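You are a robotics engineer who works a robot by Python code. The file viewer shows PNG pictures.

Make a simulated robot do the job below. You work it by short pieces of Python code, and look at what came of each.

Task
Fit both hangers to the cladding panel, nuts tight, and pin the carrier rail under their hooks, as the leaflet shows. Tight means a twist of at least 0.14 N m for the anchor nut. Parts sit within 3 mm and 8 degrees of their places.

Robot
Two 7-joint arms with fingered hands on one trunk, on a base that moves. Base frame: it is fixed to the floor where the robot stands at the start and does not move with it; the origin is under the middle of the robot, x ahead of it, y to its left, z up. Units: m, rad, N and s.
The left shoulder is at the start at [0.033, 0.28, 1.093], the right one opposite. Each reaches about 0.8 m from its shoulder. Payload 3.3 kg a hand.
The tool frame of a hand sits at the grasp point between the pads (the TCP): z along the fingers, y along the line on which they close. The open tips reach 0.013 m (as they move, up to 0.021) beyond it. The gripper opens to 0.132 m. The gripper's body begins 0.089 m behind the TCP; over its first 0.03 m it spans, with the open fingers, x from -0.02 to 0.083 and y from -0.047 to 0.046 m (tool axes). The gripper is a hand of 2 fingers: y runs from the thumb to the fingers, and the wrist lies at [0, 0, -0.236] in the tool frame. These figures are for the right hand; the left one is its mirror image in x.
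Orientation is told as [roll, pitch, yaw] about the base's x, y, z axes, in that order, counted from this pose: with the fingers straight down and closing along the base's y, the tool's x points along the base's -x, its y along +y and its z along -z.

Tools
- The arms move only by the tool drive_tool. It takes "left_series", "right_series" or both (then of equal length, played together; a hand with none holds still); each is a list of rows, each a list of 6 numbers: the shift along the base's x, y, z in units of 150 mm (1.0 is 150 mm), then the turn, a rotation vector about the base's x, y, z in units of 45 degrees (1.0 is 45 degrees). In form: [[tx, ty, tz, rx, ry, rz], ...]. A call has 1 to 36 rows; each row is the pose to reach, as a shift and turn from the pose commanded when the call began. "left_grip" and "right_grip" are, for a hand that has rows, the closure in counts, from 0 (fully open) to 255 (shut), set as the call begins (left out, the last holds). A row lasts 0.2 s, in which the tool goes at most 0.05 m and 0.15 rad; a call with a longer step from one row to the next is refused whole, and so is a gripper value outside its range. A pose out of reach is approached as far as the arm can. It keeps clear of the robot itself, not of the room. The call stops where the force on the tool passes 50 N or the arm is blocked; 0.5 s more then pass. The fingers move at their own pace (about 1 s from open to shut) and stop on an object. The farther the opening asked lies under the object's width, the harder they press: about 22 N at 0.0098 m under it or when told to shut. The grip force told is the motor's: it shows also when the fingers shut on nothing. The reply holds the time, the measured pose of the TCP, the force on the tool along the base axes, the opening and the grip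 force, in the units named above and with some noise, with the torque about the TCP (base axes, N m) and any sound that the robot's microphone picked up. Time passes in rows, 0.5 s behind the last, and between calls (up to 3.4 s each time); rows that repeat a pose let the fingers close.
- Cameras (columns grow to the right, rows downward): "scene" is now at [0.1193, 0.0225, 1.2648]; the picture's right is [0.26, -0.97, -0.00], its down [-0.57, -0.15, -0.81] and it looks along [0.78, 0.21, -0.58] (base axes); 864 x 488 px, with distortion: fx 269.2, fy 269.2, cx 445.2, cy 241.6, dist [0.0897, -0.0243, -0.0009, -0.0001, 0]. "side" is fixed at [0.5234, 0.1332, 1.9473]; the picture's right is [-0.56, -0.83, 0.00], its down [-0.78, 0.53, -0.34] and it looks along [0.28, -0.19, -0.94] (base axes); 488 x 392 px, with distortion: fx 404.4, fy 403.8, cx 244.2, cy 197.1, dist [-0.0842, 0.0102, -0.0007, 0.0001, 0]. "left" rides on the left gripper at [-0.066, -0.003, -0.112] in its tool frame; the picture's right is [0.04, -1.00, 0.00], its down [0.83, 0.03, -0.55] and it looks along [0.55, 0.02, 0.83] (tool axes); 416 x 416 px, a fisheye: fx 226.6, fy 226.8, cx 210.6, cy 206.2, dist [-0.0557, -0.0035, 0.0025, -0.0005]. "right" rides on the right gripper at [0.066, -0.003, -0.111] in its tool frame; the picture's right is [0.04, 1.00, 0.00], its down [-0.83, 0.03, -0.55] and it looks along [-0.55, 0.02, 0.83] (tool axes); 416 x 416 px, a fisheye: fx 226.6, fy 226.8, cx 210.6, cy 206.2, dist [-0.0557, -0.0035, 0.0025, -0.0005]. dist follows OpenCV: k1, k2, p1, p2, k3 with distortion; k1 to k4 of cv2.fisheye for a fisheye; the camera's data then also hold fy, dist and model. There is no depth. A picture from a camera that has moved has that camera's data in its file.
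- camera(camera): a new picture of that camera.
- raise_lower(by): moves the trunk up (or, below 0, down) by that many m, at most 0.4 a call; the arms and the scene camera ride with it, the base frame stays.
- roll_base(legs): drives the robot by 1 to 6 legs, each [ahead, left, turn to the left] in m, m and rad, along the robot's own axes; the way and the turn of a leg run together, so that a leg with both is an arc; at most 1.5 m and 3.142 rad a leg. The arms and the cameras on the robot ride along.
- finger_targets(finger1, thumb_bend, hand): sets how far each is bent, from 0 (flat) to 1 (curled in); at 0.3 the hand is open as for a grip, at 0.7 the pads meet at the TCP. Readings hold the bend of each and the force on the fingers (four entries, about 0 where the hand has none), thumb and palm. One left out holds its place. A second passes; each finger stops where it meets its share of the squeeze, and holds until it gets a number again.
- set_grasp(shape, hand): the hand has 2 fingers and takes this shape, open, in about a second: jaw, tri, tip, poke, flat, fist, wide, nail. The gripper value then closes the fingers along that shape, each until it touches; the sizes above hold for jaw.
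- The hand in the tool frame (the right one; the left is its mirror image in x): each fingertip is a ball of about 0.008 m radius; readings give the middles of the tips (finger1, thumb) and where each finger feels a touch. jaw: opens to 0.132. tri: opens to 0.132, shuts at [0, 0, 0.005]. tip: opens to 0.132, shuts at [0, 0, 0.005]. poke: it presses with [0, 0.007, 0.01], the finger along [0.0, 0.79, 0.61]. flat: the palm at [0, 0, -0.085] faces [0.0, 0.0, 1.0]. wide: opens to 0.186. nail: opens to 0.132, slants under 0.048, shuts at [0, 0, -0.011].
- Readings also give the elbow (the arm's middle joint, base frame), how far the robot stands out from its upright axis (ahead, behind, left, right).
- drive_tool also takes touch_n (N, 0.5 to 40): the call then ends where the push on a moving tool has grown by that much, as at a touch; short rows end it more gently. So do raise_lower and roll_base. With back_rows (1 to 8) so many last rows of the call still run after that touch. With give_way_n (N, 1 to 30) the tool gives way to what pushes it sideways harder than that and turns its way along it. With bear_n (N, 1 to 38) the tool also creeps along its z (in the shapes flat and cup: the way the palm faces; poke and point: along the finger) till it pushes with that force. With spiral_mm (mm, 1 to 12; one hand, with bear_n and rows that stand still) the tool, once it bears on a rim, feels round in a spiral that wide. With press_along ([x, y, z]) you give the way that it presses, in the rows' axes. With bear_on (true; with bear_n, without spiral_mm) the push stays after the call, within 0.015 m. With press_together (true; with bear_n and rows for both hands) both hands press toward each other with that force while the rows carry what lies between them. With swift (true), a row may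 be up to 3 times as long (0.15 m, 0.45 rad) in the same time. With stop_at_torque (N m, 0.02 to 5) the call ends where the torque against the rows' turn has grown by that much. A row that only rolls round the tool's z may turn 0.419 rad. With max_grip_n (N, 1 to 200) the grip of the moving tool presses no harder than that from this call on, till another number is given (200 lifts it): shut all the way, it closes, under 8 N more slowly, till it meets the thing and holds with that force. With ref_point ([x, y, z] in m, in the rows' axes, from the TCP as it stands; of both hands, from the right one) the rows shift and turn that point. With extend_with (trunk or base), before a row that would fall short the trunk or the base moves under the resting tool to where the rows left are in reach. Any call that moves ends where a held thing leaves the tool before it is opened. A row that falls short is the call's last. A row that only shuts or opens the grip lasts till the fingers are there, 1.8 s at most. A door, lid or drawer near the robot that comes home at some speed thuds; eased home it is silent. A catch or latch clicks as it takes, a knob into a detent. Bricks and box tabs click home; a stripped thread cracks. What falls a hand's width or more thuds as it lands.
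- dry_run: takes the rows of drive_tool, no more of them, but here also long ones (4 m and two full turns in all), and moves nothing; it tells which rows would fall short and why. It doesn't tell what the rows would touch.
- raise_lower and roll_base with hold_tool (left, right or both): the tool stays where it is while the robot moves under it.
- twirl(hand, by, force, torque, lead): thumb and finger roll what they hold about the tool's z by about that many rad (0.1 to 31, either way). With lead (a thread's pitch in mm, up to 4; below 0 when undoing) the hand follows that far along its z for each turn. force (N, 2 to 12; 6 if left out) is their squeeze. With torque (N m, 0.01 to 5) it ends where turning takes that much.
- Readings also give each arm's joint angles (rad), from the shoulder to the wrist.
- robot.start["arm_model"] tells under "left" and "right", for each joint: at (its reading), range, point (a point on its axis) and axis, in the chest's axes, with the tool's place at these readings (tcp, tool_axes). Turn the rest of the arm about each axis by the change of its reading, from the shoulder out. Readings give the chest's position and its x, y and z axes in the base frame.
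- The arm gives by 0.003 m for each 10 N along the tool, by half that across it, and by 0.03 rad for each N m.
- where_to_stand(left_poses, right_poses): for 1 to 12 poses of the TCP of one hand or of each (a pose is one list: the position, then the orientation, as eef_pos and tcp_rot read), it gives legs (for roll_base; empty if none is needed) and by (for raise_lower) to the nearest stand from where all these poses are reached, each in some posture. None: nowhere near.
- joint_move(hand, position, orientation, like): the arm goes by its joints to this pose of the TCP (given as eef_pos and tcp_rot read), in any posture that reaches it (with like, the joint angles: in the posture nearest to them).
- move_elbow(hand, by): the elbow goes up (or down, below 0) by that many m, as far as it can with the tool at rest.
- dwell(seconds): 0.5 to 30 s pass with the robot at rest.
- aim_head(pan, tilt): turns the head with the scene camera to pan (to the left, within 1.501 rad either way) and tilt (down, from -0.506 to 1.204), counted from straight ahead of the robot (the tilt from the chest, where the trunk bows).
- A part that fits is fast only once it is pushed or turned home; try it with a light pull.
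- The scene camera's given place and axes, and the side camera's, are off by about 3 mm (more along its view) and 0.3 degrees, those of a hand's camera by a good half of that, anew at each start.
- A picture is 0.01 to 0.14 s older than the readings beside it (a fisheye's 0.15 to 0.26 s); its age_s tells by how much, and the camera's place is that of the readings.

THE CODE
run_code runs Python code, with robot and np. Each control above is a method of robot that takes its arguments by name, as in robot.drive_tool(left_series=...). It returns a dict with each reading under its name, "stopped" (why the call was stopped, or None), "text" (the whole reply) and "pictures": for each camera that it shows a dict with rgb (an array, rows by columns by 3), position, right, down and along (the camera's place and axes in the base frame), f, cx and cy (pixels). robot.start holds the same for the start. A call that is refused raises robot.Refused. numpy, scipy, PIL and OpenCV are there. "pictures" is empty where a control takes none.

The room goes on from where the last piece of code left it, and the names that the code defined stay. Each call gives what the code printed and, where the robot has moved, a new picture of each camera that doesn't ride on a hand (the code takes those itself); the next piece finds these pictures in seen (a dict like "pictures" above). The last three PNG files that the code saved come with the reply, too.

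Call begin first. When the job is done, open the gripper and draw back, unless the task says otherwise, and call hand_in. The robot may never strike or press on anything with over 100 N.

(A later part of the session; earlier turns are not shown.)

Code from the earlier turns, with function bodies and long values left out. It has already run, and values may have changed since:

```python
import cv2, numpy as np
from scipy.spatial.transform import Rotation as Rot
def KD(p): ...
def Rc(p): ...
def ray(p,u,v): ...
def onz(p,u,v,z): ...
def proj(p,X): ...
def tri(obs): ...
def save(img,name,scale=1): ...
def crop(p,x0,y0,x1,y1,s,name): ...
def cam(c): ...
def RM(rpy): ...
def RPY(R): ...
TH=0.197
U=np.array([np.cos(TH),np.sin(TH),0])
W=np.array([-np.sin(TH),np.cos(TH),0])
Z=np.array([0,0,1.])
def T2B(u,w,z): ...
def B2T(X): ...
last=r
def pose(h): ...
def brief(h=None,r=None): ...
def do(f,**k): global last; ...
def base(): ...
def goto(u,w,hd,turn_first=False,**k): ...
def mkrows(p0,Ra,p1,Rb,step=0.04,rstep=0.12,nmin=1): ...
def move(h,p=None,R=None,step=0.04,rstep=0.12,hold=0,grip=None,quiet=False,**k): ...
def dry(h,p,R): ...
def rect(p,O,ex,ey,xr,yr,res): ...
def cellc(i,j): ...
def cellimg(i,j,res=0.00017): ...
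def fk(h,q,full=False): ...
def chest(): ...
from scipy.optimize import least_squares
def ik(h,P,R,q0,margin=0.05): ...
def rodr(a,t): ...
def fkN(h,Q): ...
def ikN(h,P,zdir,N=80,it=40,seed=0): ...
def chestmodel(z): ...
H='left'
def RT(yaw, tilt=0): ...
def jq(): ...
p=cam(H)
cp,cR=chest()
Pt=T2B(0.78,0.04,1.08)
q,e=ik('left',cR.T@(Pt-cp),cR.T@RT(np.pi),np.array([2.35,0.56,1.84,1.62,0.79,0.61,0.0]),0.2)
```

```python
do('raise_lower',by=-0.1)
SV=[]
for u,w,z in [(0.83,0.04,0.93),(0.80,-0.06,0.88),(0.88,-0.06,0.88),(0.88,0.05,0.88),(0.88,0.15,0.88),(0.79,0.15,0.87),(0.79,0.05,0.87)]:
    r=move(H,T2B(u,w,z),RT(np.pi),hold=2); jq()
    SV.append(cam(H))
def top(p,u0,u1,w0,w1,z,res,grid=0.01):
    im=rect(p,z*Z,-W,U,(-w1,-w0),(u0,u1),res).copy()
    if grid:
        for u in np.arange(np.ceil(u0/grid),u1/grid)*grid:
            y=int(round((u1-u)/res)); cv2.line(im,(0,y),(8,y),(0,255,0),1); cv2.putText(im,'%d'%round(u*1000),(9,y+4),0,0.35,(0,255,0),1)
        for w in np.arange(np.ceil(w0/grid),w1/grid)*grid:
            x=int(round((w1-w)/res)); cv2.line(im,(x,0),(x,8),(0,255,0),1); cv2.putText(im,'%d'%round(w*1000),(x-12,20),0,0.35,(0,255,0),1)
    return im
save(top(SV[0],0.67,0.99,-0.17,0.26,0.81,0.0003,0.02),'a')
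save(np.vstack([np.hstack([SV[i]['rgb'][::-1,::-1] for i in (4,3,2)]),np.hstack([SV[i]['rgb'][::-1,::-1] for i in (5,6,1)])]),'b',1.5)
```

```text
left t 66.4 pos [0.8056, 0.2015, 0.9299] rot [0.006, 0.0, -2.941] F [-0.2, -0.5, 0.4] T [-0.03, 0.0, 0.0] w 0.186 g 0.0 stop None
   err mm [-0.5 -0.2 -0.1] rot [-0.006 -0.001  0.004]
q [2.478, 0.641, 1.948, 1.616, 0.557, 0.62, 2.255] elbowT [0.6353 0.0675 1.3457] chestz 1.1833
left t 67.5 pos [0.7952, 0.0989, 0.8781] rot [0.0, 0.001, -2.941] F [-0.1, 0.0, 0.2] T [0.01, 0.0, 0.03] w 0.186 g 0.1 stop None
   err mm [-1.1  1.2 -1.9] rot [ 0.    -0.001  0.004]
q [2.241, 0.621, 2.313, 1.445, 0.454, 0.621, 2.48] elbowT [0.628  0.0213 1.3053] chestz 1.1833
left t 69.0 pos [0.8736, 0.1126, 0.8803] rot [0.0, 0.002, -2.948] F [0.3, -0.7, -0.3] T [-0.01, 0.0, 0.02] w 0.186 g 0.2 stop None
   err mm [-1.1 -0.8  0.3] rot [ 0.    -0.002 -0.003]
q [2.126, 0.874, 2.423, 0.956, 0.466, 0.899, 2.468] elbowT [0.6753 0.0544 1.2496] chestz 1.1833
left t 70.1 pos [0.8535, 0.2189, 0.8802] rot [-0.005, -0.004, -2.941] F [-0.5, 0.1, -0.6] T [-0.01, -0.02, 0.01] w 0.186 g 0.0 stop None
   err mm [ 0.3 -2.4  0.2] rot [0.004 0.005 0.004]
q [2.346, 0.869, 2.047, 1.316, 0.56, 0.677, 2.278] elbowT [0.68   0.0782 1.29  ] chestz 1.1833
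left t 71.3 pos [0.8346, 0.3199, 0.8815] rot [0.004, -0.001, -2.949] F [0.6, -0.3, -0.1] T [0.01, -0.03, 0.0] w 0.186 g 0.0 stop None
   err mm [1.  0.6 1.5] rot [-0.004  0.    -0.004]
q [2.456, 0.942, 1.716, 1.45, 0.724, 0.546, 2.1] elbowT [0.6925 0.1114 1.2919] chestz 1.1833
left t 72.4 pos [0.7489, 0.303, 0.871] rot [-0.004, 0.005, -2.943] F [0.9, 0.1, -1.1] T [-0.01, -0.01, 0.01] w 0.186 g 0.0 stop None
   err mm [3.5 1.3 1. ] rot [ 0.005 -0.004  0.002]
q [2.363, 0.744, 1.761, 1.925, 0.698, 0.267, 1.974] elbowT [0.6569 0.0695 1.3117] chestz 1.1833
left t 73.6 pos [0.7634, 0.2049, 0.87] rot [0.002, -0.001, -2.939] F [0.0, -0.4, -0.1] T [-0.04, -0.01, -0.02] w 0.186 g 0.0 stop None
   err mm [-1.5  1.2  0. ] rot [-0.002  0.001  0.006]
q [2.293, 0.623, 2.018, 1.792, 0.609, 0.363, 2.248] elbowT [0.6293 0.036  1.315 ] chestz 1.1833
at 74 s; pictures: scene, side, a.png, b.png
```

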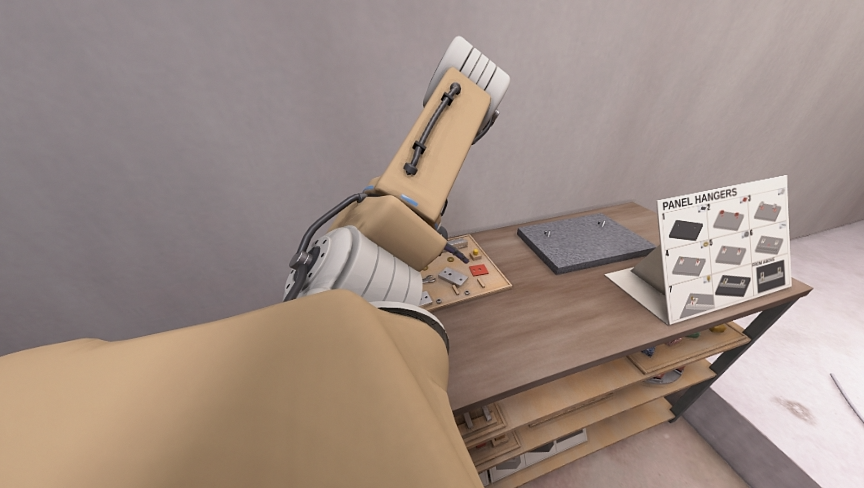

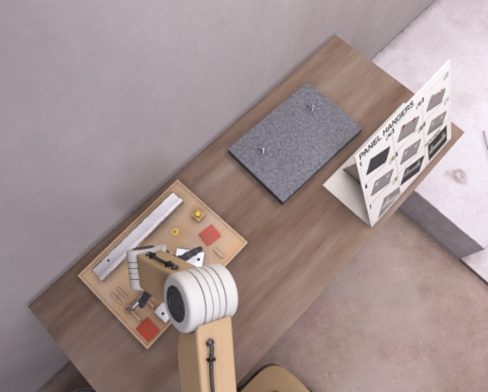

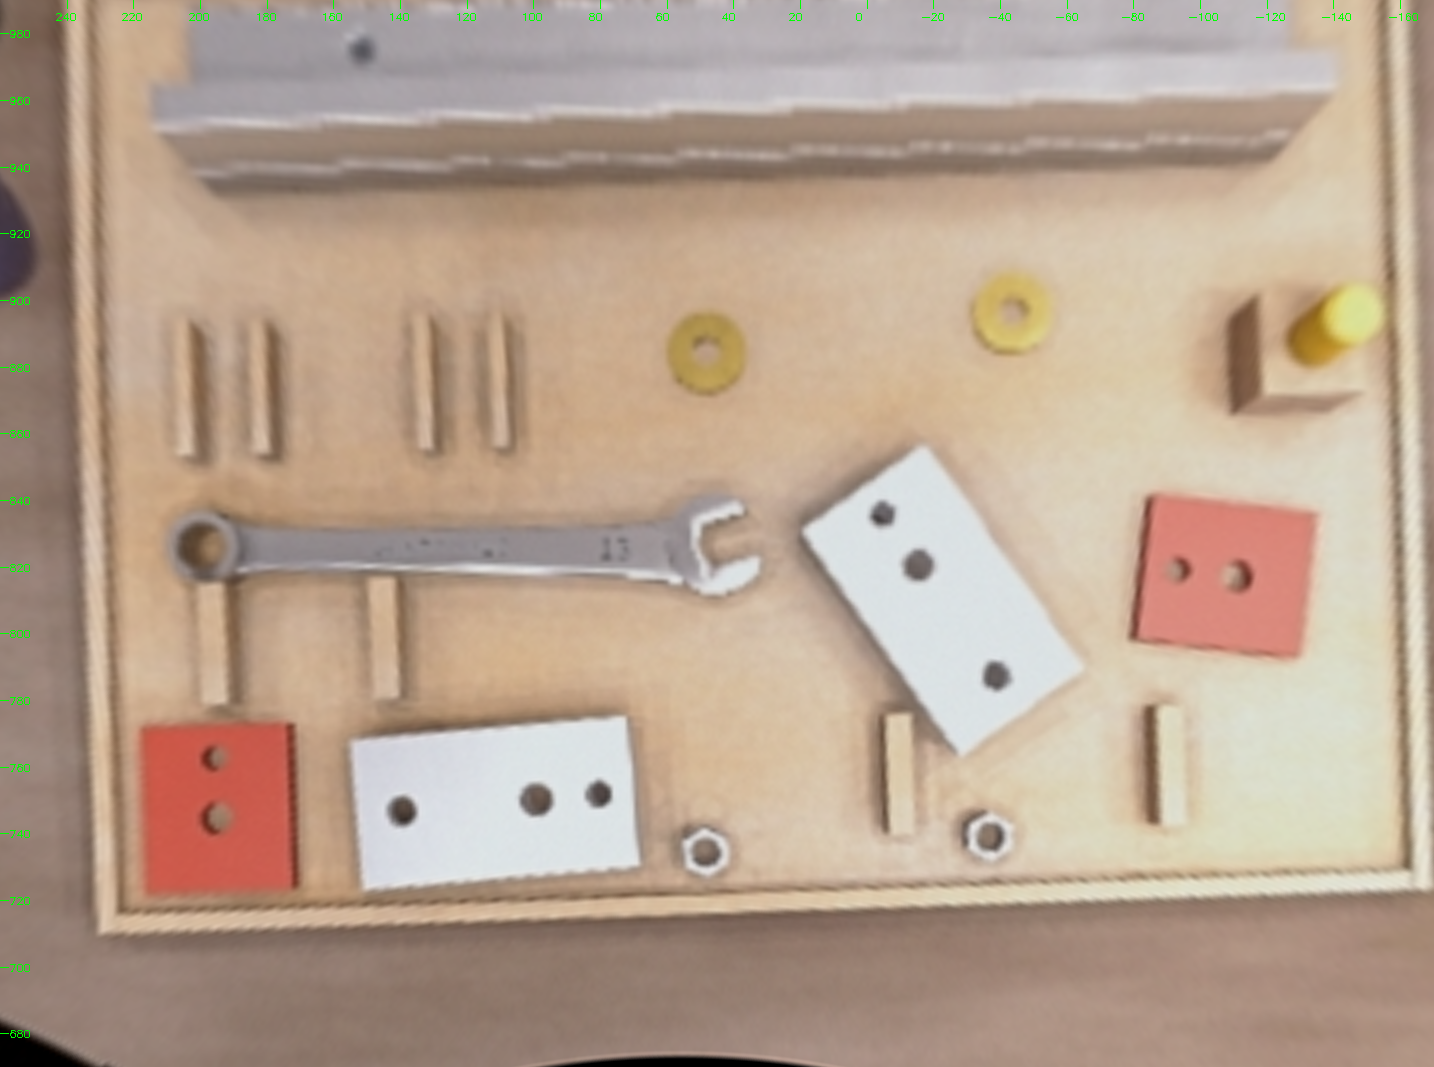

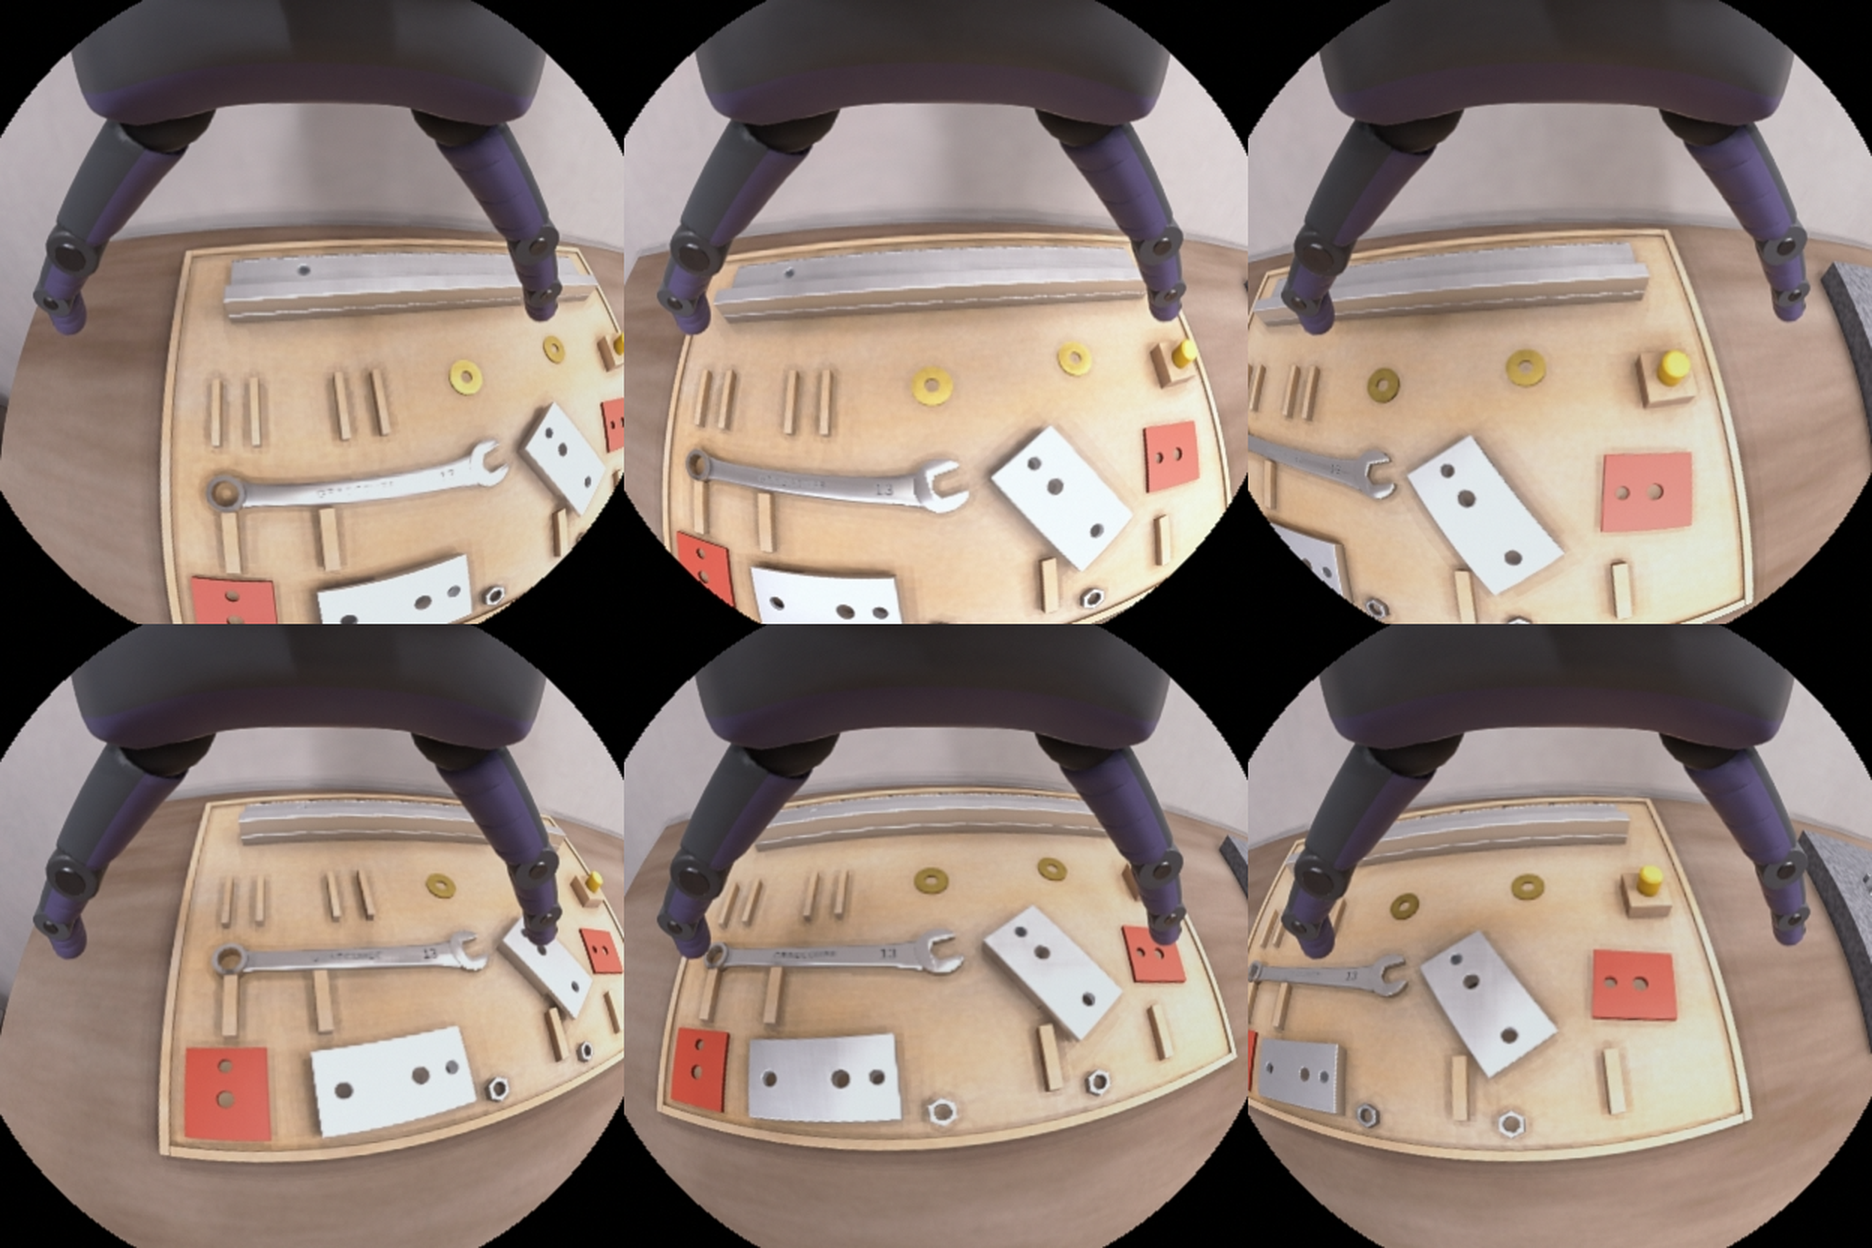

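```python
def fixrow(): pass
for u,w,z,yaw in [(0.82,0.0,0.88,2.2),(0.82,-0.02,0.88,np.pi/2),(0.82,0.10,0.88,np.pi/2),(0.80,0.1,0.88,0.6),(0.78,0.1,0.88,0),(0.78,-0.04,0.88,0),(0.81,-0.04,0.88,-0.9),(0.81,0.0,0.88,-np.pi/2),(0.81,0.12,0.88,-np.pi/2)]:
    r=move(H,T2B(u,w,z),RT(yaw),hold=2,quiet=True); print(np.round(B2T(pose(H)[0]),4),last['left_tcp_rot'],last['left_joint angles'],r['stopped'])
    SV.append(cam(H))
from scipy.ndimage import map_coordinates, gaussian_filter
from scipy.optimize import minimize
def samp(p,X,sig=0):
    uv=proj(p,X.reshape(-1,3)); im=p['rgb'].astype(np.float32)
    return np.stack([map_coordinates(im[...,c],[uv[:,1],uv[:,0]],order=1,mode='nearest') for c in range(3)],-1).reshape(X.shape[:-1]+(3,))
def findc(p,X,r,srch=0.004,d=0.0006,ex=np.array([1.,0,0]),ey=np.array([0,1.,0]),arc=None,freer=False):
    res=0.0002; n=int((r+srch+3*d)/res)+3
    g=np.arange(-n,n+1)*res
    P=X+g[None,:,None]*ex+g[:,None,None]*ey
    im=samp(p,P)
    a=np.linspace(0,2*np.pi,64,endpoint=False) if arc is None else arc
    ca,sa=np.cos(a),np.sin(a)
    def sc(cx,cy,r):
        cx=np.asarray(cx)[...,None];cy=np.asarray(cy)[...,None]
        def s(rr): return np.stack([map_coordinates(im[...,c],[(cy+rr*sa)/res+n,(cx+rr*ca)/res+n],order=1,mode='nearest') for c in range(3)],-1)
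        df=s(r+d)-s(r-d)
        m=df.mean(-2,keepdims=True); m=m/(np.linalg.norm(m,axis=-1,keepdims=True)+1e-6)
        v=(df*m).sum(-1); return (np.sign(v)*np.abs(v)**0.6).mean(-1)
    gg=np.arange(-srch,srch+1e-9,0.0004); cx,cy=np.meshgrid(gg,gg)
    S=sc(cx,cy,r); i=np.unravel_index(S.argmax(),S.shape)
    if freer: o=minimize(lambda v:-sc([v[0]*1e-3],[v[1]*1e-3],v[2]*1e-3)[0],[cx[i]*1e3,cy[i]*1e3,r*1e3],method='Powell'); r=o.x[2]*1e-3
    else: o=minimize(lambda v:-sc([v[0]*1e-3],[v[1]*1e-3],r)[0],[cx[i]*1e3,cy[i]*1e3],method='Nelder-Mead',options=dict(initial_simplex=np.array([cx[i],cy[i]])*1e3+np.array([[0,0],[.3,0],[0,.3]]),xatol=0.01,fatol=1e-3))
    return X+o.x[0]*1e-3*ex+o.x[1]*1e-3*ey,-o.fun,r
FE={'w1':((0.884,0.048,0.811),0.012),'w2':((0.896,-0.044,0.811),0.012),
 's1b':((0.745,0.195,0.811),0.0047),'s2b':((0.817,-0.111,0.811),0.0047),
 'hAb':((0.819,-0.0145,0.822),0.0046),'hAh':((0.787,-0.037,0.822),0.0042),
 'hBb':((0.751,0.096,0.822),0.0046),'hBh':((0.748,0.135,0.822),0.0042)}
def visible(p,X):
    u,v=proj(p,X)[0]; return np.hypot(u-210,v-206)<200 and 8<v<300 and (v<165 or 75<u<345)
OB={}
for k,(c,r) in FE.items():
    X=T2B(*c); obs=[]
    for i,p in enumerate(SV):
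        if not visible(p,X): continue
        Y,s,_=findc(p,X,r,0.006); obs.append((i,*proj(p,Y)[0],s))
    OB[k]=obs; Xn,e=tri([(SV[i],u,v) for i,u,v,s in obs]); print(k,B2T(Xn),[(o[0],round(o[3]),list(ee)) for o,ee in zip(obs,e)])
```

```text
[ 0.8187 -0.0015  0.8799] [0.002, 0.002, 2.392] [2.135, 0.618, 2.016, 1.496, 0.822, 0.476, 1.566] None
[ 0.8211 -0.0202  0.8779] [-0.004, -0.007, 1.766] [2.025, 0.59, 1.981, 1.384, 0.974, 0.461, 1.096] None
[0.821  0.0994 0.879 ] [0.002, -0.001, 1.768] [2.046, 0.691, 1.749, 1.674, 1.07, 0.288, 0.735] None
[0.7997 0.1017 0.8812] [0.002, 0.005, 0.8] [1.929, 0.625, 1.679, 1.765, 1.227, 0.202, -0.237] None
[0.7783 0.1004 0.8794] [-0.001, 0.001, 0.194] [1.939, 0.567, 1.703, 1.878, 1.185, 0.176, -0.892] None
[ 0.7824 -0.0428  0.8819] [0.0, 0.004, 0.196] [1.936, 0.433, 1.909, 1.478, 1.117, 0.344, -0.367] None
[ 0.8086 -0.0391  0.8782] [-0.002, -0.001, -0.704] [1.866, 0.52, 1.855, 1.316, 1.222, 0.323, -1.19] None
[0.8084 0.0006 0.8806] [0.0, -0.006, -1.371] [1.895, 0.529, 1.789, 1.473, 1.229, 0.279, -2.019] None
[0.811  0.1231 0.8814] [0.003, -0.003, -1.37] [1.913, 0.689, 1.66, 1.742, 1.243, 0.183, -2.447] None
w1 [0.8828 0.0482 0.8116] [(0, 7, [np.float64(0.0), np.float64(-0.1)]), (1, 11, [np.float64(0.2), np.float64(-1.0)]), (2, 10, [np.float64(1.2), np.float64(-2.4)]), (3, 6, [np.float64(0.8), np.float64(-2.0)]), (4, 8, [np.float64(-0.8), np.float64(0.5)]), (5, 9, [np.float64(0.3), np.float64(0.9)]), (6, 10, [np.float64(-0.1), np.float64(-1.3)]), (7, 9, [np.float64(1.0), np.float64(-0.2)]), (8, 7, [np.float64(2.5), np.float64(-0.3)]), (9, 8, [np.float64(0.5), np.float64(-0.4)]), (10, 13, [np.float64(0.8), np.float64(0.1)]), (11, 12, [np.float64(0.1), np.float64(-2.5)]), (12, 11, [np.float64(0.8), np.float64(-0.2)]), (13, 12, [np.float64(-0.5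), np.float64(1.8)]), (14, 12, [np.float64(0.4), np.float64(-1.8)]), (15, 6, [np.float64(-0.6), np.float64(-2.0)])]
w2 [ 0.8946 -0.0428  0.812 ] [(0, 6, [np.float64(-0.5), np.float64(0.4)]), (1, 11, [np.float64(0.6), np.float64(-0.9)]), (2, 8, [np.float64(1.7), np.float64(-2.2)]), (3, 6, [np.float64(-0.7), np.float64(-0.2)]), (6, 10, [np.float64(-0.5), np.float64(-1.0)]), (7, 7, [np.float64(1.4), np.float64(0.1)]), (8, 7, [np.float64(2.0), np.float64(-0.6)]), (9, 8, [np.float64(0.6), np.float64(1.2)]), (10, 5, [np.float64(-0.5), np.float64(-0.6)]), (12, 9, [np.float64(1.5), np.float64(0.8)]), (13, 10, [np.float64(-1.6), np.float64(1.1)]), (14, 9, [np.float64(-0.1), np.float64(-2.1)])]
s1b [0.7443 0.1919 0.8175] [(0, 7, [np.float64(0.6), np.float64(-0.4)]), (5, 8, [np.float64(0.5), np.float64(0.9)]), (6, 7, [np.float64(1.0), np.float64(-0.7)]), (9, 12, [np.float64(1.1), np.float64(-0.0)]), (10, 11, [np.float64(2.2), np.float64(-0.1)]), (11, 9, [np.float64(-0.2), np.float64(-0.8)]), (14, 8, [np.float64(0.5), np.float64(0.1)]), (15, 8, [np.float64(0.5), np.float64(0.4)])]
s2b [ 0.8157 -0.1086  0.815 ] [(0, 7, [np.float64(-0.4), np.float64(-0.4)]), (1, 9, [np.float64(1.4), np.float64(-1.3)]), (2, 9, [np.float64(1.9), np.float64(-3.2)]), (3, 10, [np.float64(-0.3), np.float64(-1.2)]), (7, 8, [np.float64(1.5), np.float64(-0.4)]), (8, 10, [np.float64(2.7), np.float64(0.9)]), (9, 10, [np.float64(0.8), np.float64(0.7)]), (12, 10, [np.float64(0.6), np.float64(0.2)]), (13, 10, [np.float64(-1.1), np.float64(-0.5)]), (14, 8, [np.float64(0.7), np.float64(-1.8)])]
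hAb [ 0.8167 -0.0122  0.8227] [(0, 16, [np.float64(-0.2), np.float64(-0.6)]), (1, 16, [np.float64(1.0), np.float64(-1.1)]), (2, 20, [np.float64(1.9), np.float64(-2.9)]), (3, 19, [np.float64(0.8), np.float64(-1.7)]), (4, 17, [np.float64(-1.7), np.float64(0.7)]), (6, 17, [np.float64(-0.2), np.float64(-1.9)]), (7, 18, [np.float64(1.8), np.float64(-0.7)]), (8, 18, [np.float64(2.4), np.float64(-0.1)]), (9, 14, [np.float64(1.0), np.float64(0.4)]), (10, 16, [np.float64(1.2), np.float64(-0.8)]), (11, 17, [np.float64(0.8), np.float64(-3.3)]), (12, 21, [np.float64(1.1), np.float64(0.4)]), (13, 18, [np.float64(-0.4), np.float64(1.6)]), (14, 19, [np.float64(0.8), np.float64(-2.0)])]
hAh [ 0.7854 -0.0344  0.8233] [(0, 16, [np.float64(-0.3), np.float64(-0.5)]), (1, 19, [np.float64(1.3), np.float64(-0.8)]), (2, 20, [np.float64(2.4), np.float64(-2.8)]), (3, 18, [np.float64(0.6), np.float64(-1.8)]), (6, 18, [np.float64(-0.3), np.float64(-1.7)]), (7, 17, [np.float64(1.9), np.float64(-0.7)]), (8, 17, [np.float64(2.2), np.float64(0.7)]), (9, 13, [np.float64(0.7), np.float64(0.4)]), (10, 14, [np.float64(1.5), np.float64(-0.9)]), (11, 15, [np.float64(1.2), np.float64(-3.0)]), (12, 20, [np.float64(1.0), np.float64(0.9)]), (13, 19, [np.float64(-0.2), np.float64(1.5)]), (14, 19, [np.float64(0.9), np.float64(-1.8)])]
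hBb [0.75   0.0965 0.8229] [(0, 19, [np.float64(0.4), np.float64(-0.9)]), (1, 13, [np.float64(0.3), np.float64(-0.5)]), (5, 20, [np.float64(0.9), np.float64(0.0)]), (6, 20, [np.float64(0.5), np.float64(-2.2)]), (7, 22, [np.float64(2.4), np.float64(-0.6)]), (8, 21, [np.float64(0.8), np.float64(-1.1)]), (9, 19, [np.float64(1.4), np.float64(0.0)]), (10, 18, [np.float64(2.8), np.float64(-0.7)]), (11, 19, [np.float64(1.2), np.float64(-2.5)]), (12, 13, [np.float64(-0.3), np.float64(1.0)]), (13, 10, [np.float64(0.3), np.float64(2.1)]), (14, 11, [np.float64(0.9), np.float64(-0.9)]), (15, 20, [np.float64(0.5), np.float64(-1.1)])]
hBh [0.7469 0.1351 0.823 ] [(0, 18, [np.float64(1.0), np.float64(-0.6)]), (5, 21, [np.float64(1.2), np.float64(0.4)]), (6, 17, [np.float64(0.8), np.float64(-1.6)]), (9, 21, [np.float64(1.6), np.float64(-0.2)]), (10, 18, [np.float64(2.9), np.float64(-1.1)]), (11, 18, [np.float64(0.6), np.float64(-2.4)]), (13, 8, [np.float64(0.5), np.float64(2.5)]), (14, 10, [np.float64(0.9), np.float64(-0.5)]), (15, 18, [np.float64(0.1), np.float64(-0.4)])]
at 90 s; pictures: scene, side
```

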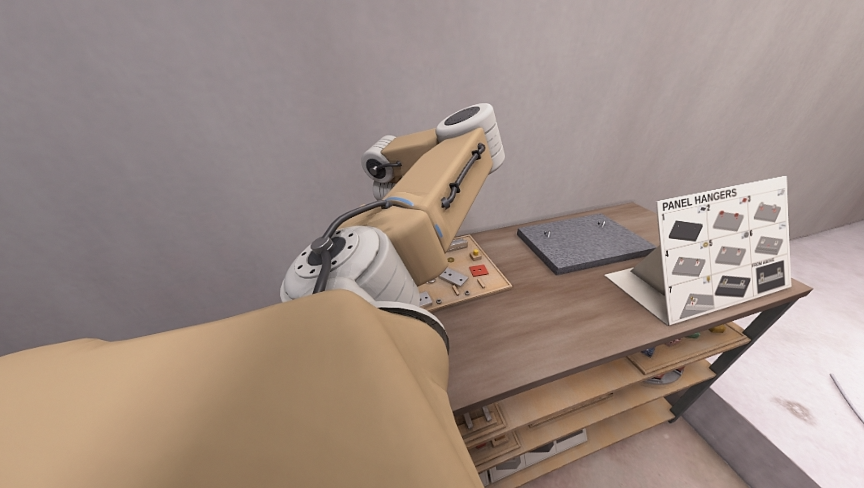

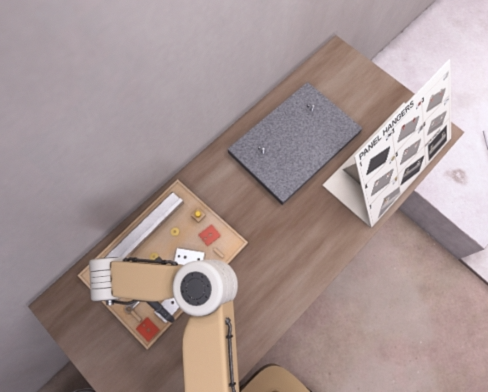

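```python
def corr(p,c):
    q=dict(p); R=Rc(p); q['position']=np.array(p['position'])+R.T@c[:3]
    Rn=Rot.from_rotvec(c[3:]).as_matrix()@R; q['right'],q['down'],q['along']=Rn; return q
def bundle(views,OB,X0,c0=np.zeros(6),fit=True):
    ks=list(OB)
    def f(v):
        c=v[:6]*1e-3; vs=[corr(p,c) for p in views]; out=[]
        for j,k in enumerate(ks):
            X=v[6+3*j:9+3*j]*1e-3
            for o in OB[k]: out+=list(proj(vs[o[0]],X)[0]-o[1:3])
        return np.r_[out,v[:3]/2.5,v[3:6]/4]
    s=least_squares(f,np.r_[c0*1e3,np.concatenate([X0[k] for k in ks])*1e3],loss='soft_l1')
    return s.x[:6]*1e-3,{k:s.x[6+3*j:9+3*j]*1e-3 for j,k in enumerate(ks)},s.fun[:-6].reshape(-1,2)
CC,XF,res=bundle(SV,OB,{k:T2B(*FE[k][0]) for k in FE})
print(CC*1e3,res.std(0))
for k in XF: print(k,B2T(XF[k]))
idx=np.array([o[0] for k in OB for o in OB[k]])
for i in range(len(SV)): print(i,res[idx==i].mean(0),res[idx==i].std(0),SV[i]['age_s'])
# settle test
for n in range(4):
    if n: do('dwell',seconds=0.5)
    rr=robot.camera(camera=H); p=rr['pictures'][H]
    print(rr.get('left_eef_pos'),rr.get('left_tcp_rot'),p['position'],p['along'],[B2T(findc(corr(p,CC),XF[k],FE[k][1])[0]-XF[k])[:2]*1e3 for k in ('hBb','w1')])
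```

```text
[ 1.718  -1.5594 -0.6843  2.3078  2.4615  7.4521] [0.7812 0.9284]
w1 [0.8829 0.0489 0.8104]
w2 [ 0.8958 -0.0426  0.8097]
s1b [0.7426 0.1931 0.8146]
s2b [ 0.8162 -0.1095  0.8134]
hAb [ 0.8169 -0.0122  0.8212]
hAh [ 0.7854 -0.0348  0.8215]
hBb [0.7491 0.0967 0.8217]
hBh [0.7457 0.1352 0.8217]
0 [-0.0379  0.0287] [0.3646 0.3087] 0.223
1 [-0.53   -0.0423] [0.2854 0.3991] 0.239
2 [ 0.6896 -0.9267] [0.1363 0.2312] 0.222
3 [ 0.4473 -0.4013] [0.2945 0.4357] 0.238
4 [-0.3857  0.6643] [0.2606 0.1094] 0.22
5 [0.3594 0.1676] [0.1322 0.1333] 0.236
6 [-0.4721 -1.4479] [0.2784 0.322 ] 0.235
7 [0.81   0.1321] [0.2853 0.329 ] 0.217
8 [1.2464 0.7206] [0.6218 0.5351] 0.233
9 [-0.1867  0.2367] [0.3182 0.2954] 0.232
10 [0.2073 0.1694] [1.1424 0.4056] 0.23
11 [-0.4949 -1.1319] [0.4595 0.4982] 0.229
12 [0.3625 1.2406] [0.1939 0.2121] 0.228
13 [-1.2261  1.5987] [0.8818 0.7539] 0.227
14 [-0.2503 -0.7779] [0.2519 0.3976] 0.226
15 [-0.1797  0.6643] [0.2516 0.4655] 0.242
None None [0.7798 0.2136 0.9923] [-0.0858  0.5454 -0.8338] [array([ 0.153 , -0.6596]), array([-0.5778,  0.2834])]
None None [0.7798 0.2133 0.9923] [-0.086   0.5458 -0.8335] [array([-0.2112, -1.4918]), array([-0.9102, -0.6954])]
None None [0.7798 0.2133 0.9923] [-0.0859  0.5457 -0.8336] [array([-0.1784, -1.4285]), array([ 0.4799, -0.8614])]
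None None [0.7798 0.2133 0.9923] [-0.0859  0.5457 -0.8336] [array([-0.1865, -1.4624]), array([ 0.4468, -0.8743])]
at 92 s; pictures: scene, side
```

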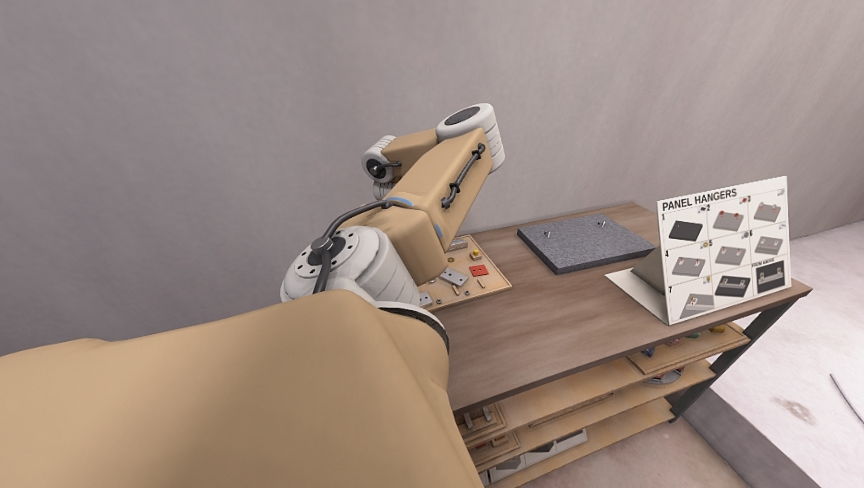

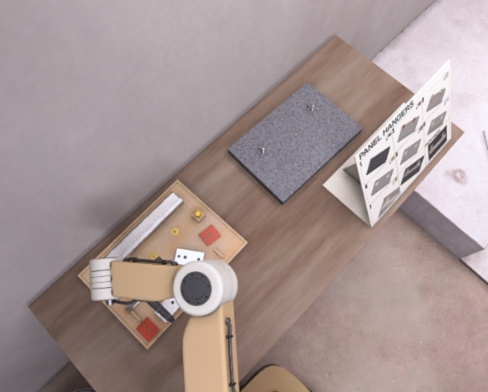

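```python
def shot(d=0.8):
    do('dwell',seconds=d); p=cam(H); p['tcp']=pose(H); p['tips']=last['left_fingertips']; return p
SV2=[]
for u,w,z,yaw in [(0.81,0.12,0.88,-np.pi/2),(0.81,0.02,0.86,-np.pi/2),(0.79,0.0,0.90,-0.8),(0.78,-0.03,0.87,0),(0.77,0.1,0.87,0),(0.80,0.08,0.90,0.8),(0.82,0.05,0.87,np.pi/2),(0.82,-0.03,0.88,np.pi/2),(0.82,0.0,0.90,2.3),(0.82,-0.05,0.87,np.pi),(0.88,0.02,0.87,np.pi),(0.78,0.13,0.86,np.pi),(0.8,0.05,0.92,np.pi)]:
    r=move(H,T2B(u,w,z),RT(yaw),hold=1,quiet=True); SV2.append(shot())
    print(np.round(B2T(pose(H)[0]),4),last['left_tcp_rot'],r['stopped'])
OB2={}
for k,(c,r) in FE.items():
    X=XF[k]; obs=[]
    for i,p in enumerate(SV2):
        if not visible(p,X): continue
        pc=corr(p,CC); Y,s,_=findc(pc,X,r,0.003)
        if s>7.5: obs.append((i,*proj(pc,Y)[0],s))
    OB2[k]=obs
CC2,XF2,res=bundle(SV2,OB2,XF,CC)
print(CC2*1e3,res.std(0))
for k in XF2: print(k,B2T(XF2[k]))
idx=np.array([o[0] for k in OB2 for o in OB2[k]])
for i in range(len(SV2)): print(i,res[idx==i].mean(0),res[idx==i].std(0))
```

```text
[0.8085 0.1199 0.8786] [0.003, -0.001, -1.379] None
[0.813  0.0169 0.8591] [-0.004, 0.005, -1.375] None
[0.7891 0.0017 0.9015] [-0.002, 0.005, -0.605] None
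[ 0.7782 -0.0294  0.8697] [0.005, -0.009, 0.204] None
[0.773  0.0969 0.8676] [0.001, 0.002, 0.195] None
[0.7986 0.0809 0.9029] [0.001, 0.002, 0.999] None
[0.8187 0.0502 0.8682] [-0.005, -0.004, 1.764] None
[ 0.8202 -0.0291  0.8822] [0.002, 0.003, 1.772] None
[ 0.821  -0.0005  0.9003] [-0.002, -0.001, 2.496] None
[ 0.8214 -0.0497  0.8688] [-0.003, -0.001, -2.948] None
[0.8767 0.0211 0.8705] [-0.001, 0.006, -2.942] None
[0.7813 0.1276 0.8593] [0.001, -0.004, -2.951] None
[0.8003 0.0519 0.9209] [0.001, -0.003, -2.94] None
[ 0.7722 -0.2382 -0.957   1.0206 -1.631   2.7956] [0.4446 0.6338]
w1 [0.8831 0.0487 0.8108]
w2 [ 0.8975 -0.0429  0.8063]
s1b [0.7421 0.1939 0.8145]
s2b [ 0.8156 -0.11    0.8136]
hAb [ 0.8166 -0.0127  0.8222]
hAh [ 0.7848 -0.0353  0.822 ]
hBb [0.7487 0.097  0.8218]
hBh [0.745  0.1357 0.8218]
0 [ 0.4572 -0.2015] [0.1708 0.2567]
1 [-0.3901  0.015 ] [0.2113 0.1354]
2 [0.0342 0.2149] [0.2187 0.0922]
3 [0.3687 0.8512] [0.308  0.3173]
4 [-0.1817 -0.4067] [0.22   0.2779]
5 [0.6543 0.1133] [0.3774 0.2401]
6 [-0.2108 -0.8217] [0.3138 0.3705]
7 [ 0.3982 -0.296 ] [0.1712 0.2137]
8 [-0.5385 -0.5825] [0.1602 0.3391]
9 [-0.4612  0.6987] [0.2359 0.5657]
10 [-0.0633 -1.3552] [0.2107 0.1812]
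11 [-0.1037  0.2656] [0.1234 0.3184]
12 [0.26   0.4417] [0.1663 0.2782]
at 121 s; pictures: scene, side
```

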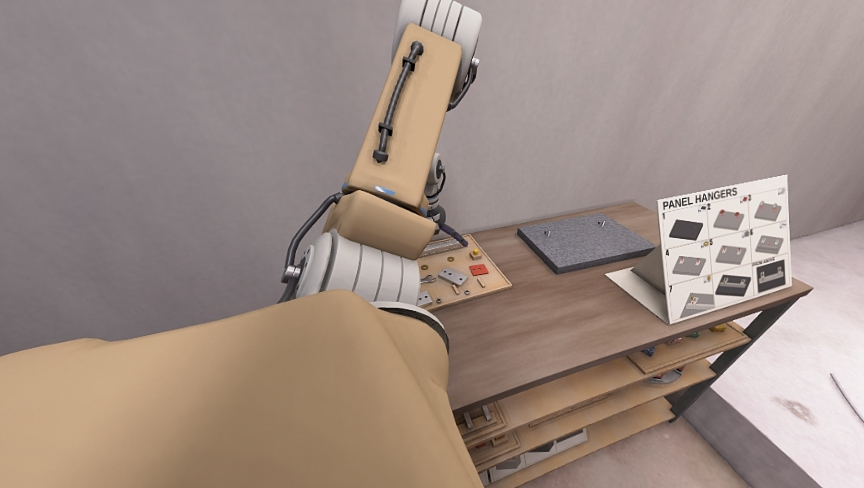

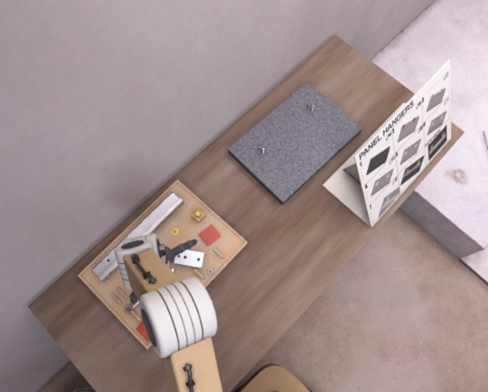

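```python
CC=CC2
def shot(d=0.8):
    do('dwell',seconds=d); p=corr(cam(H),CC); p['tcp']=pose(H); p['tips']=last['left_fingertips']; return p
move(H,T2B(0.85,0.05,0.95),RT(np.pi),quiet=True)
goto(0.165,-0.30,-np.pi/2); jq()
PV=[]
for u,w,z in [(0.87,-0.50,0.93),(0.89,-0.39,0.885),(0.83,-0.39,0.87)]:
    r=move(H,T2B(u,w,z),RT(np.pi),hold=1); jq(); PV.append(shot())
save(top(PV[0],0.70,1.0,-0.73,-0.30,0.83,0.0003,0.02),'a')
save(np.hstack([p['rgb'][::-1,::-1][100:330,110:310] for p in PV[1:]]),'b',4.5)
```

```text
base T [ 0.1617 -0.2987] -1.5710000000000002 None
q [2.611, 0.688, 1.941, 1.538, 0.424, 0.737, 2.169] elbowT [ 0.6468 -0.4467  1.3561] chestz 1.1819
left t 127.4 pos [0.9536, -0.3232, 0.9298] rot [0.0, 0.005, -2.942] F [-0.4, -0.3, -0.1] T [0.0, 0.0, 0.0] w 0.186 g 0.0 stop None
   err mm [ 2.6 -3.2 -0.2] rot [ 0.001 -0.005  0.003]
q [2.543, 0.773, 2.025, 1.398, 0.405, 0.771, 2.201] elbowT [ 0.6634 -0.4477  1.3292] chestz 1.1819
left t 129.6 pos [0.9449, -0.2067, 0.8864] rot [-0.003, -0.008, -2.943] F [-0.4, 0.5, -0.2] T [0.01, 0.01, 0.01] w 0.186 g 0.0 stop None
   err mm [-4.2  1.6  1.4] rot [0.001 0.008 0.002]
q [2.639, 0.955, 1.735, 1.445, 0.503, 0.635, 1.991] elbowT [ 0.6962 -0.4038  1.3048] chestz 1.1819
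left t 132.0 pos [0.8918, -0.2209, 0.8703] rot [0.0, 0.001, -2.953] F [0.6, 0.4, -0.3] T [0.0, -0.02, 0.02] w 0.186 g 0.0 stop None
   err mm [ 1.5 -0.9  0.3] rot [ 0.    -0.001 -0.008]
q [2.571, 0.843, 1.782, 1.749, 0.483, 0.422, 1.936] elbowT [ 0.6759 -0.4286  1.3234] chestz 1.1819
at 133 s; pictures: scene, side, a.png, b.png
```

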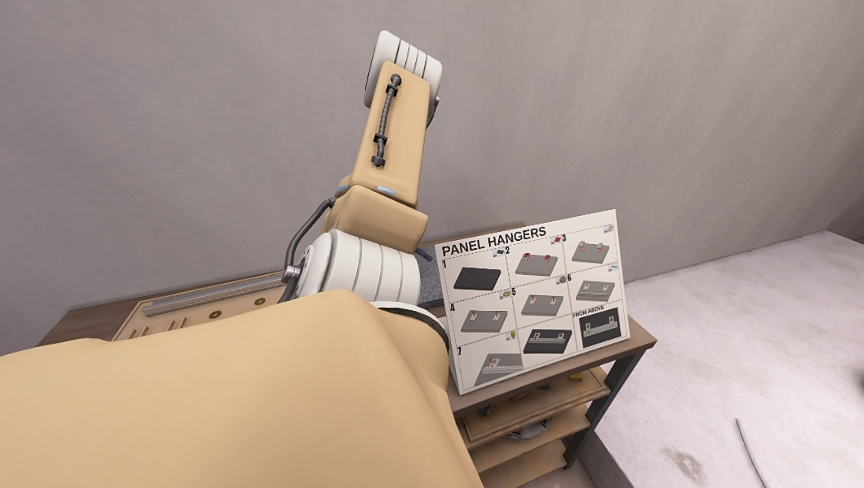

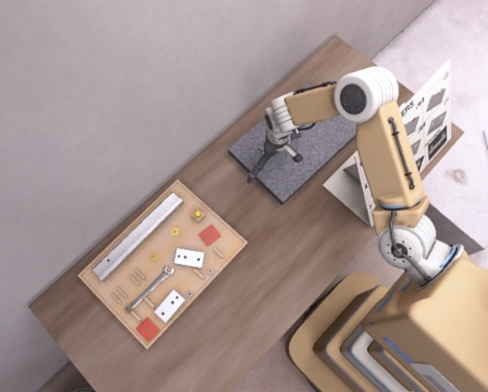

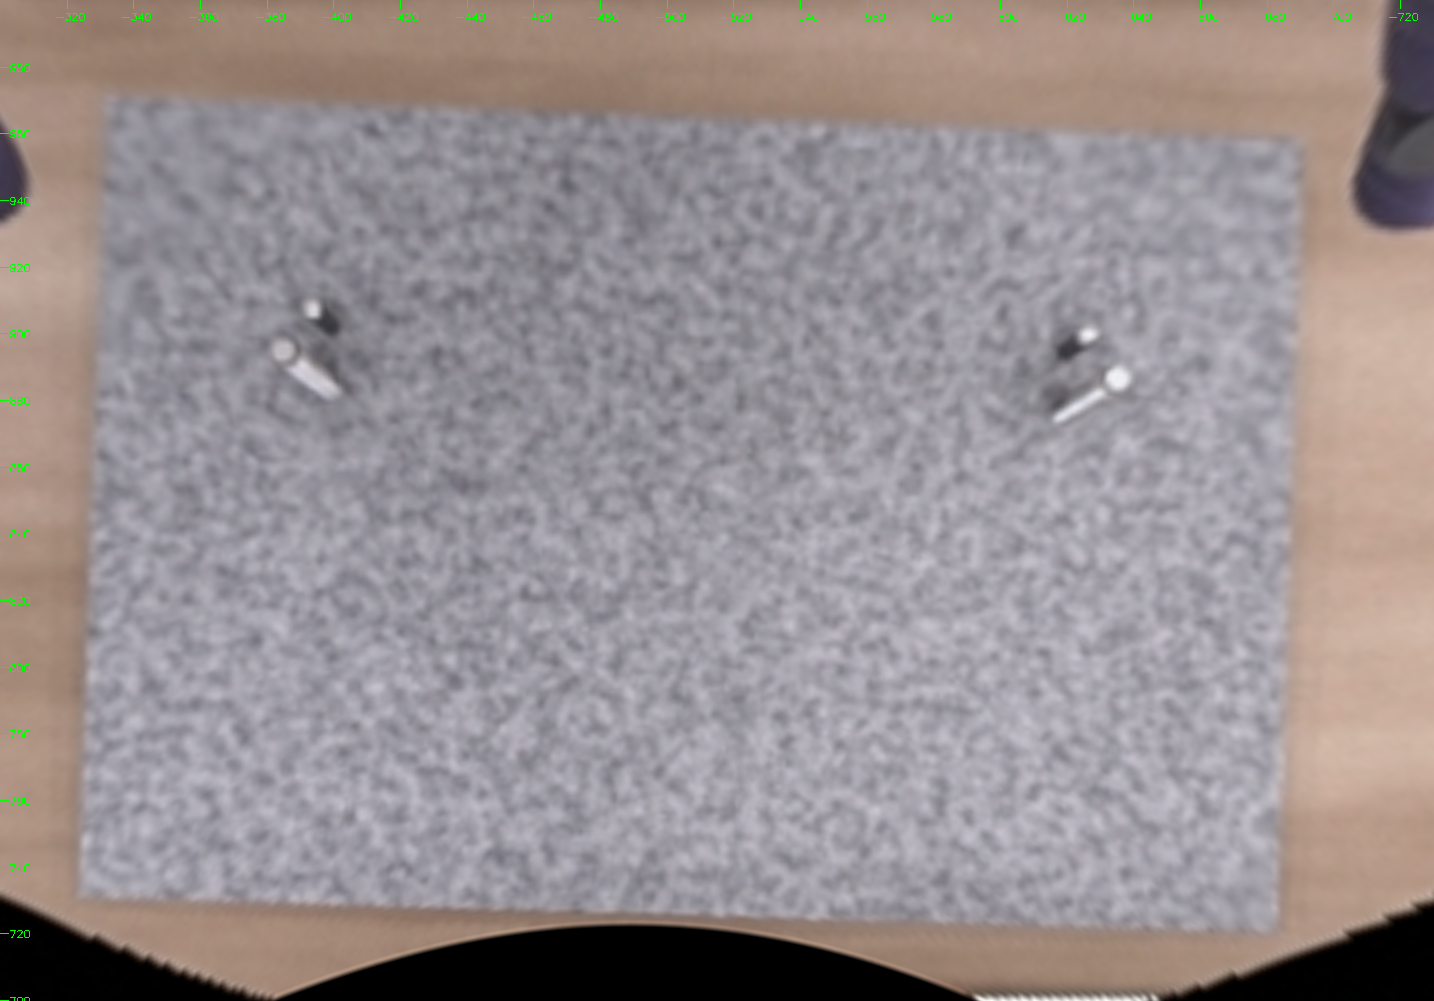

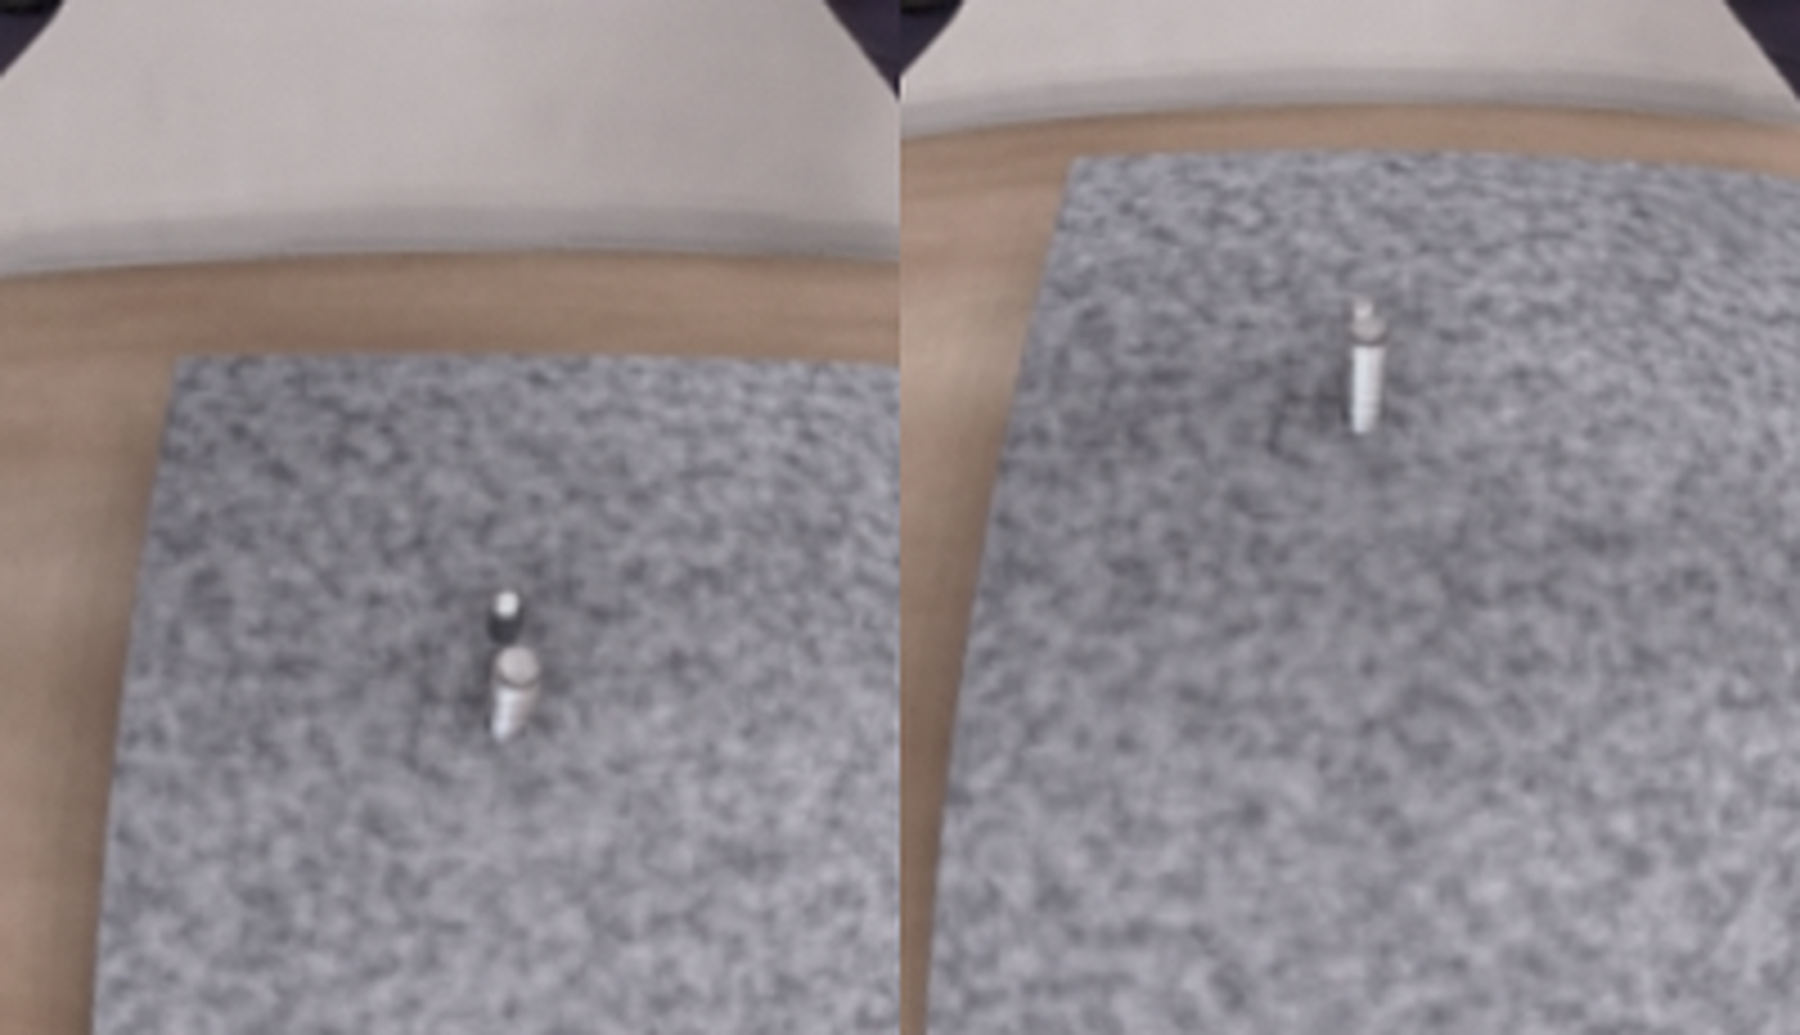

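```python
def mv(u,w,z,yaw=None,**k):
    return move(H,T2B(u,w,z),None if yaw is None else RT(yaw),**k)
for u,w,z,yaw in [(0.89,-0.40,0.875,2.3),(0.88,-0.40,0.875,np.pi/2),(0.88,-0.44,0.88,np.pi/2+0.5),(0.91,-0.45,0.88,np.pi),(0.85,-0.5,0.89,np.pi)]:
    r=mv(u,w,z,yaw,hold=1,quiet=True); PV.append(shot())
goto(0.165,-0.42,-np.pi/2)
for u,w,z,yaw in [(0.89,-0.62,0.875,np.pi),(0.85,-0.62,0.87,np.pi),(0.90,-0.57,0.88,np.pi),(0.88,-0.62,0.875,2.3),(0.88,-0.62,0.875,np.pi/2),(0.88,-0.66,0.885,np.pi/2+0.5),(0.80,-0.56,0.90,np.pi)]:
    r=mv(u,w,z,yaw,hold=1,quiet=True); PV.append(shot()); jq()
def tile(ims,n):
    h=max(i.shape[0] for i in ims); w=max(i.shape[1] for i in ims)
    ims=[np.pad(i,((0,h-i.shape[0]),(0,w-i.shape[1]),(0,0))) for i in ims]
    ims+= [np.zeros_like(ims[0])]*((-len(ims))%n)
    return np.vstack([np.hstack(ims[i:i+n]) for i in range(0,len(ims),n)])
save(tile([top(PV[i],0.86,0.92,-0.43,-0.37,0.859,0.00014) for i in range(0,8)],4),'a')
save(tile([top(PV[i],0.85,0.91,-0.65,-0.59,0.859,0.00014) for i in [0]+list(range(8,15))],4),'b')
```

```text
base T [ 0.1635 -0.4161] -1.572 None
q [2.442, 0.93, 2.157, 1.29, 0.309, 0.73, 2.126] elbowT [ 0.6913 -0.5616  1.2896] chestz 1.1823
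q [2.459, 0.827, 2.152, 1.504, 0.297, 0.599, 2.14] elbowT [ 0.676  -0.5753  1.3074] chestz 1.1823
q [2.543, 0.955, 1.984, 1.344, 0.363, 0.696, 2.059] elbowT [ 0.6968 -0.5408  1.2929] chestz 1.1823
q [2.307, 0.86, 2.054, 1.309, 0.602, 0.654, 1.473] elbowT [ 0.6803 -0.585   1.2818] chestz 1.1823
q [2.169, 0.831, 1.976, 1.262, 0.838, 0.593, 0.909] elbowT [ 0.675  -0.6045  1.2705] chestz 1.1823
q [2.232, 0.833, 2.129, 1.196, 0.641, 0.719, 1.368] elbowT [ 0.6732 -0.5971  1.2762] chestz 1.1823
q [2.578, 0.653, 1.878, 1.887, 0.436, 0.435, 2.035] elbowT [ 0.6409 -0.5739  1.3578] chestz 1.1823
at 163 s; pictures: scene, side, a.png, b.png
```

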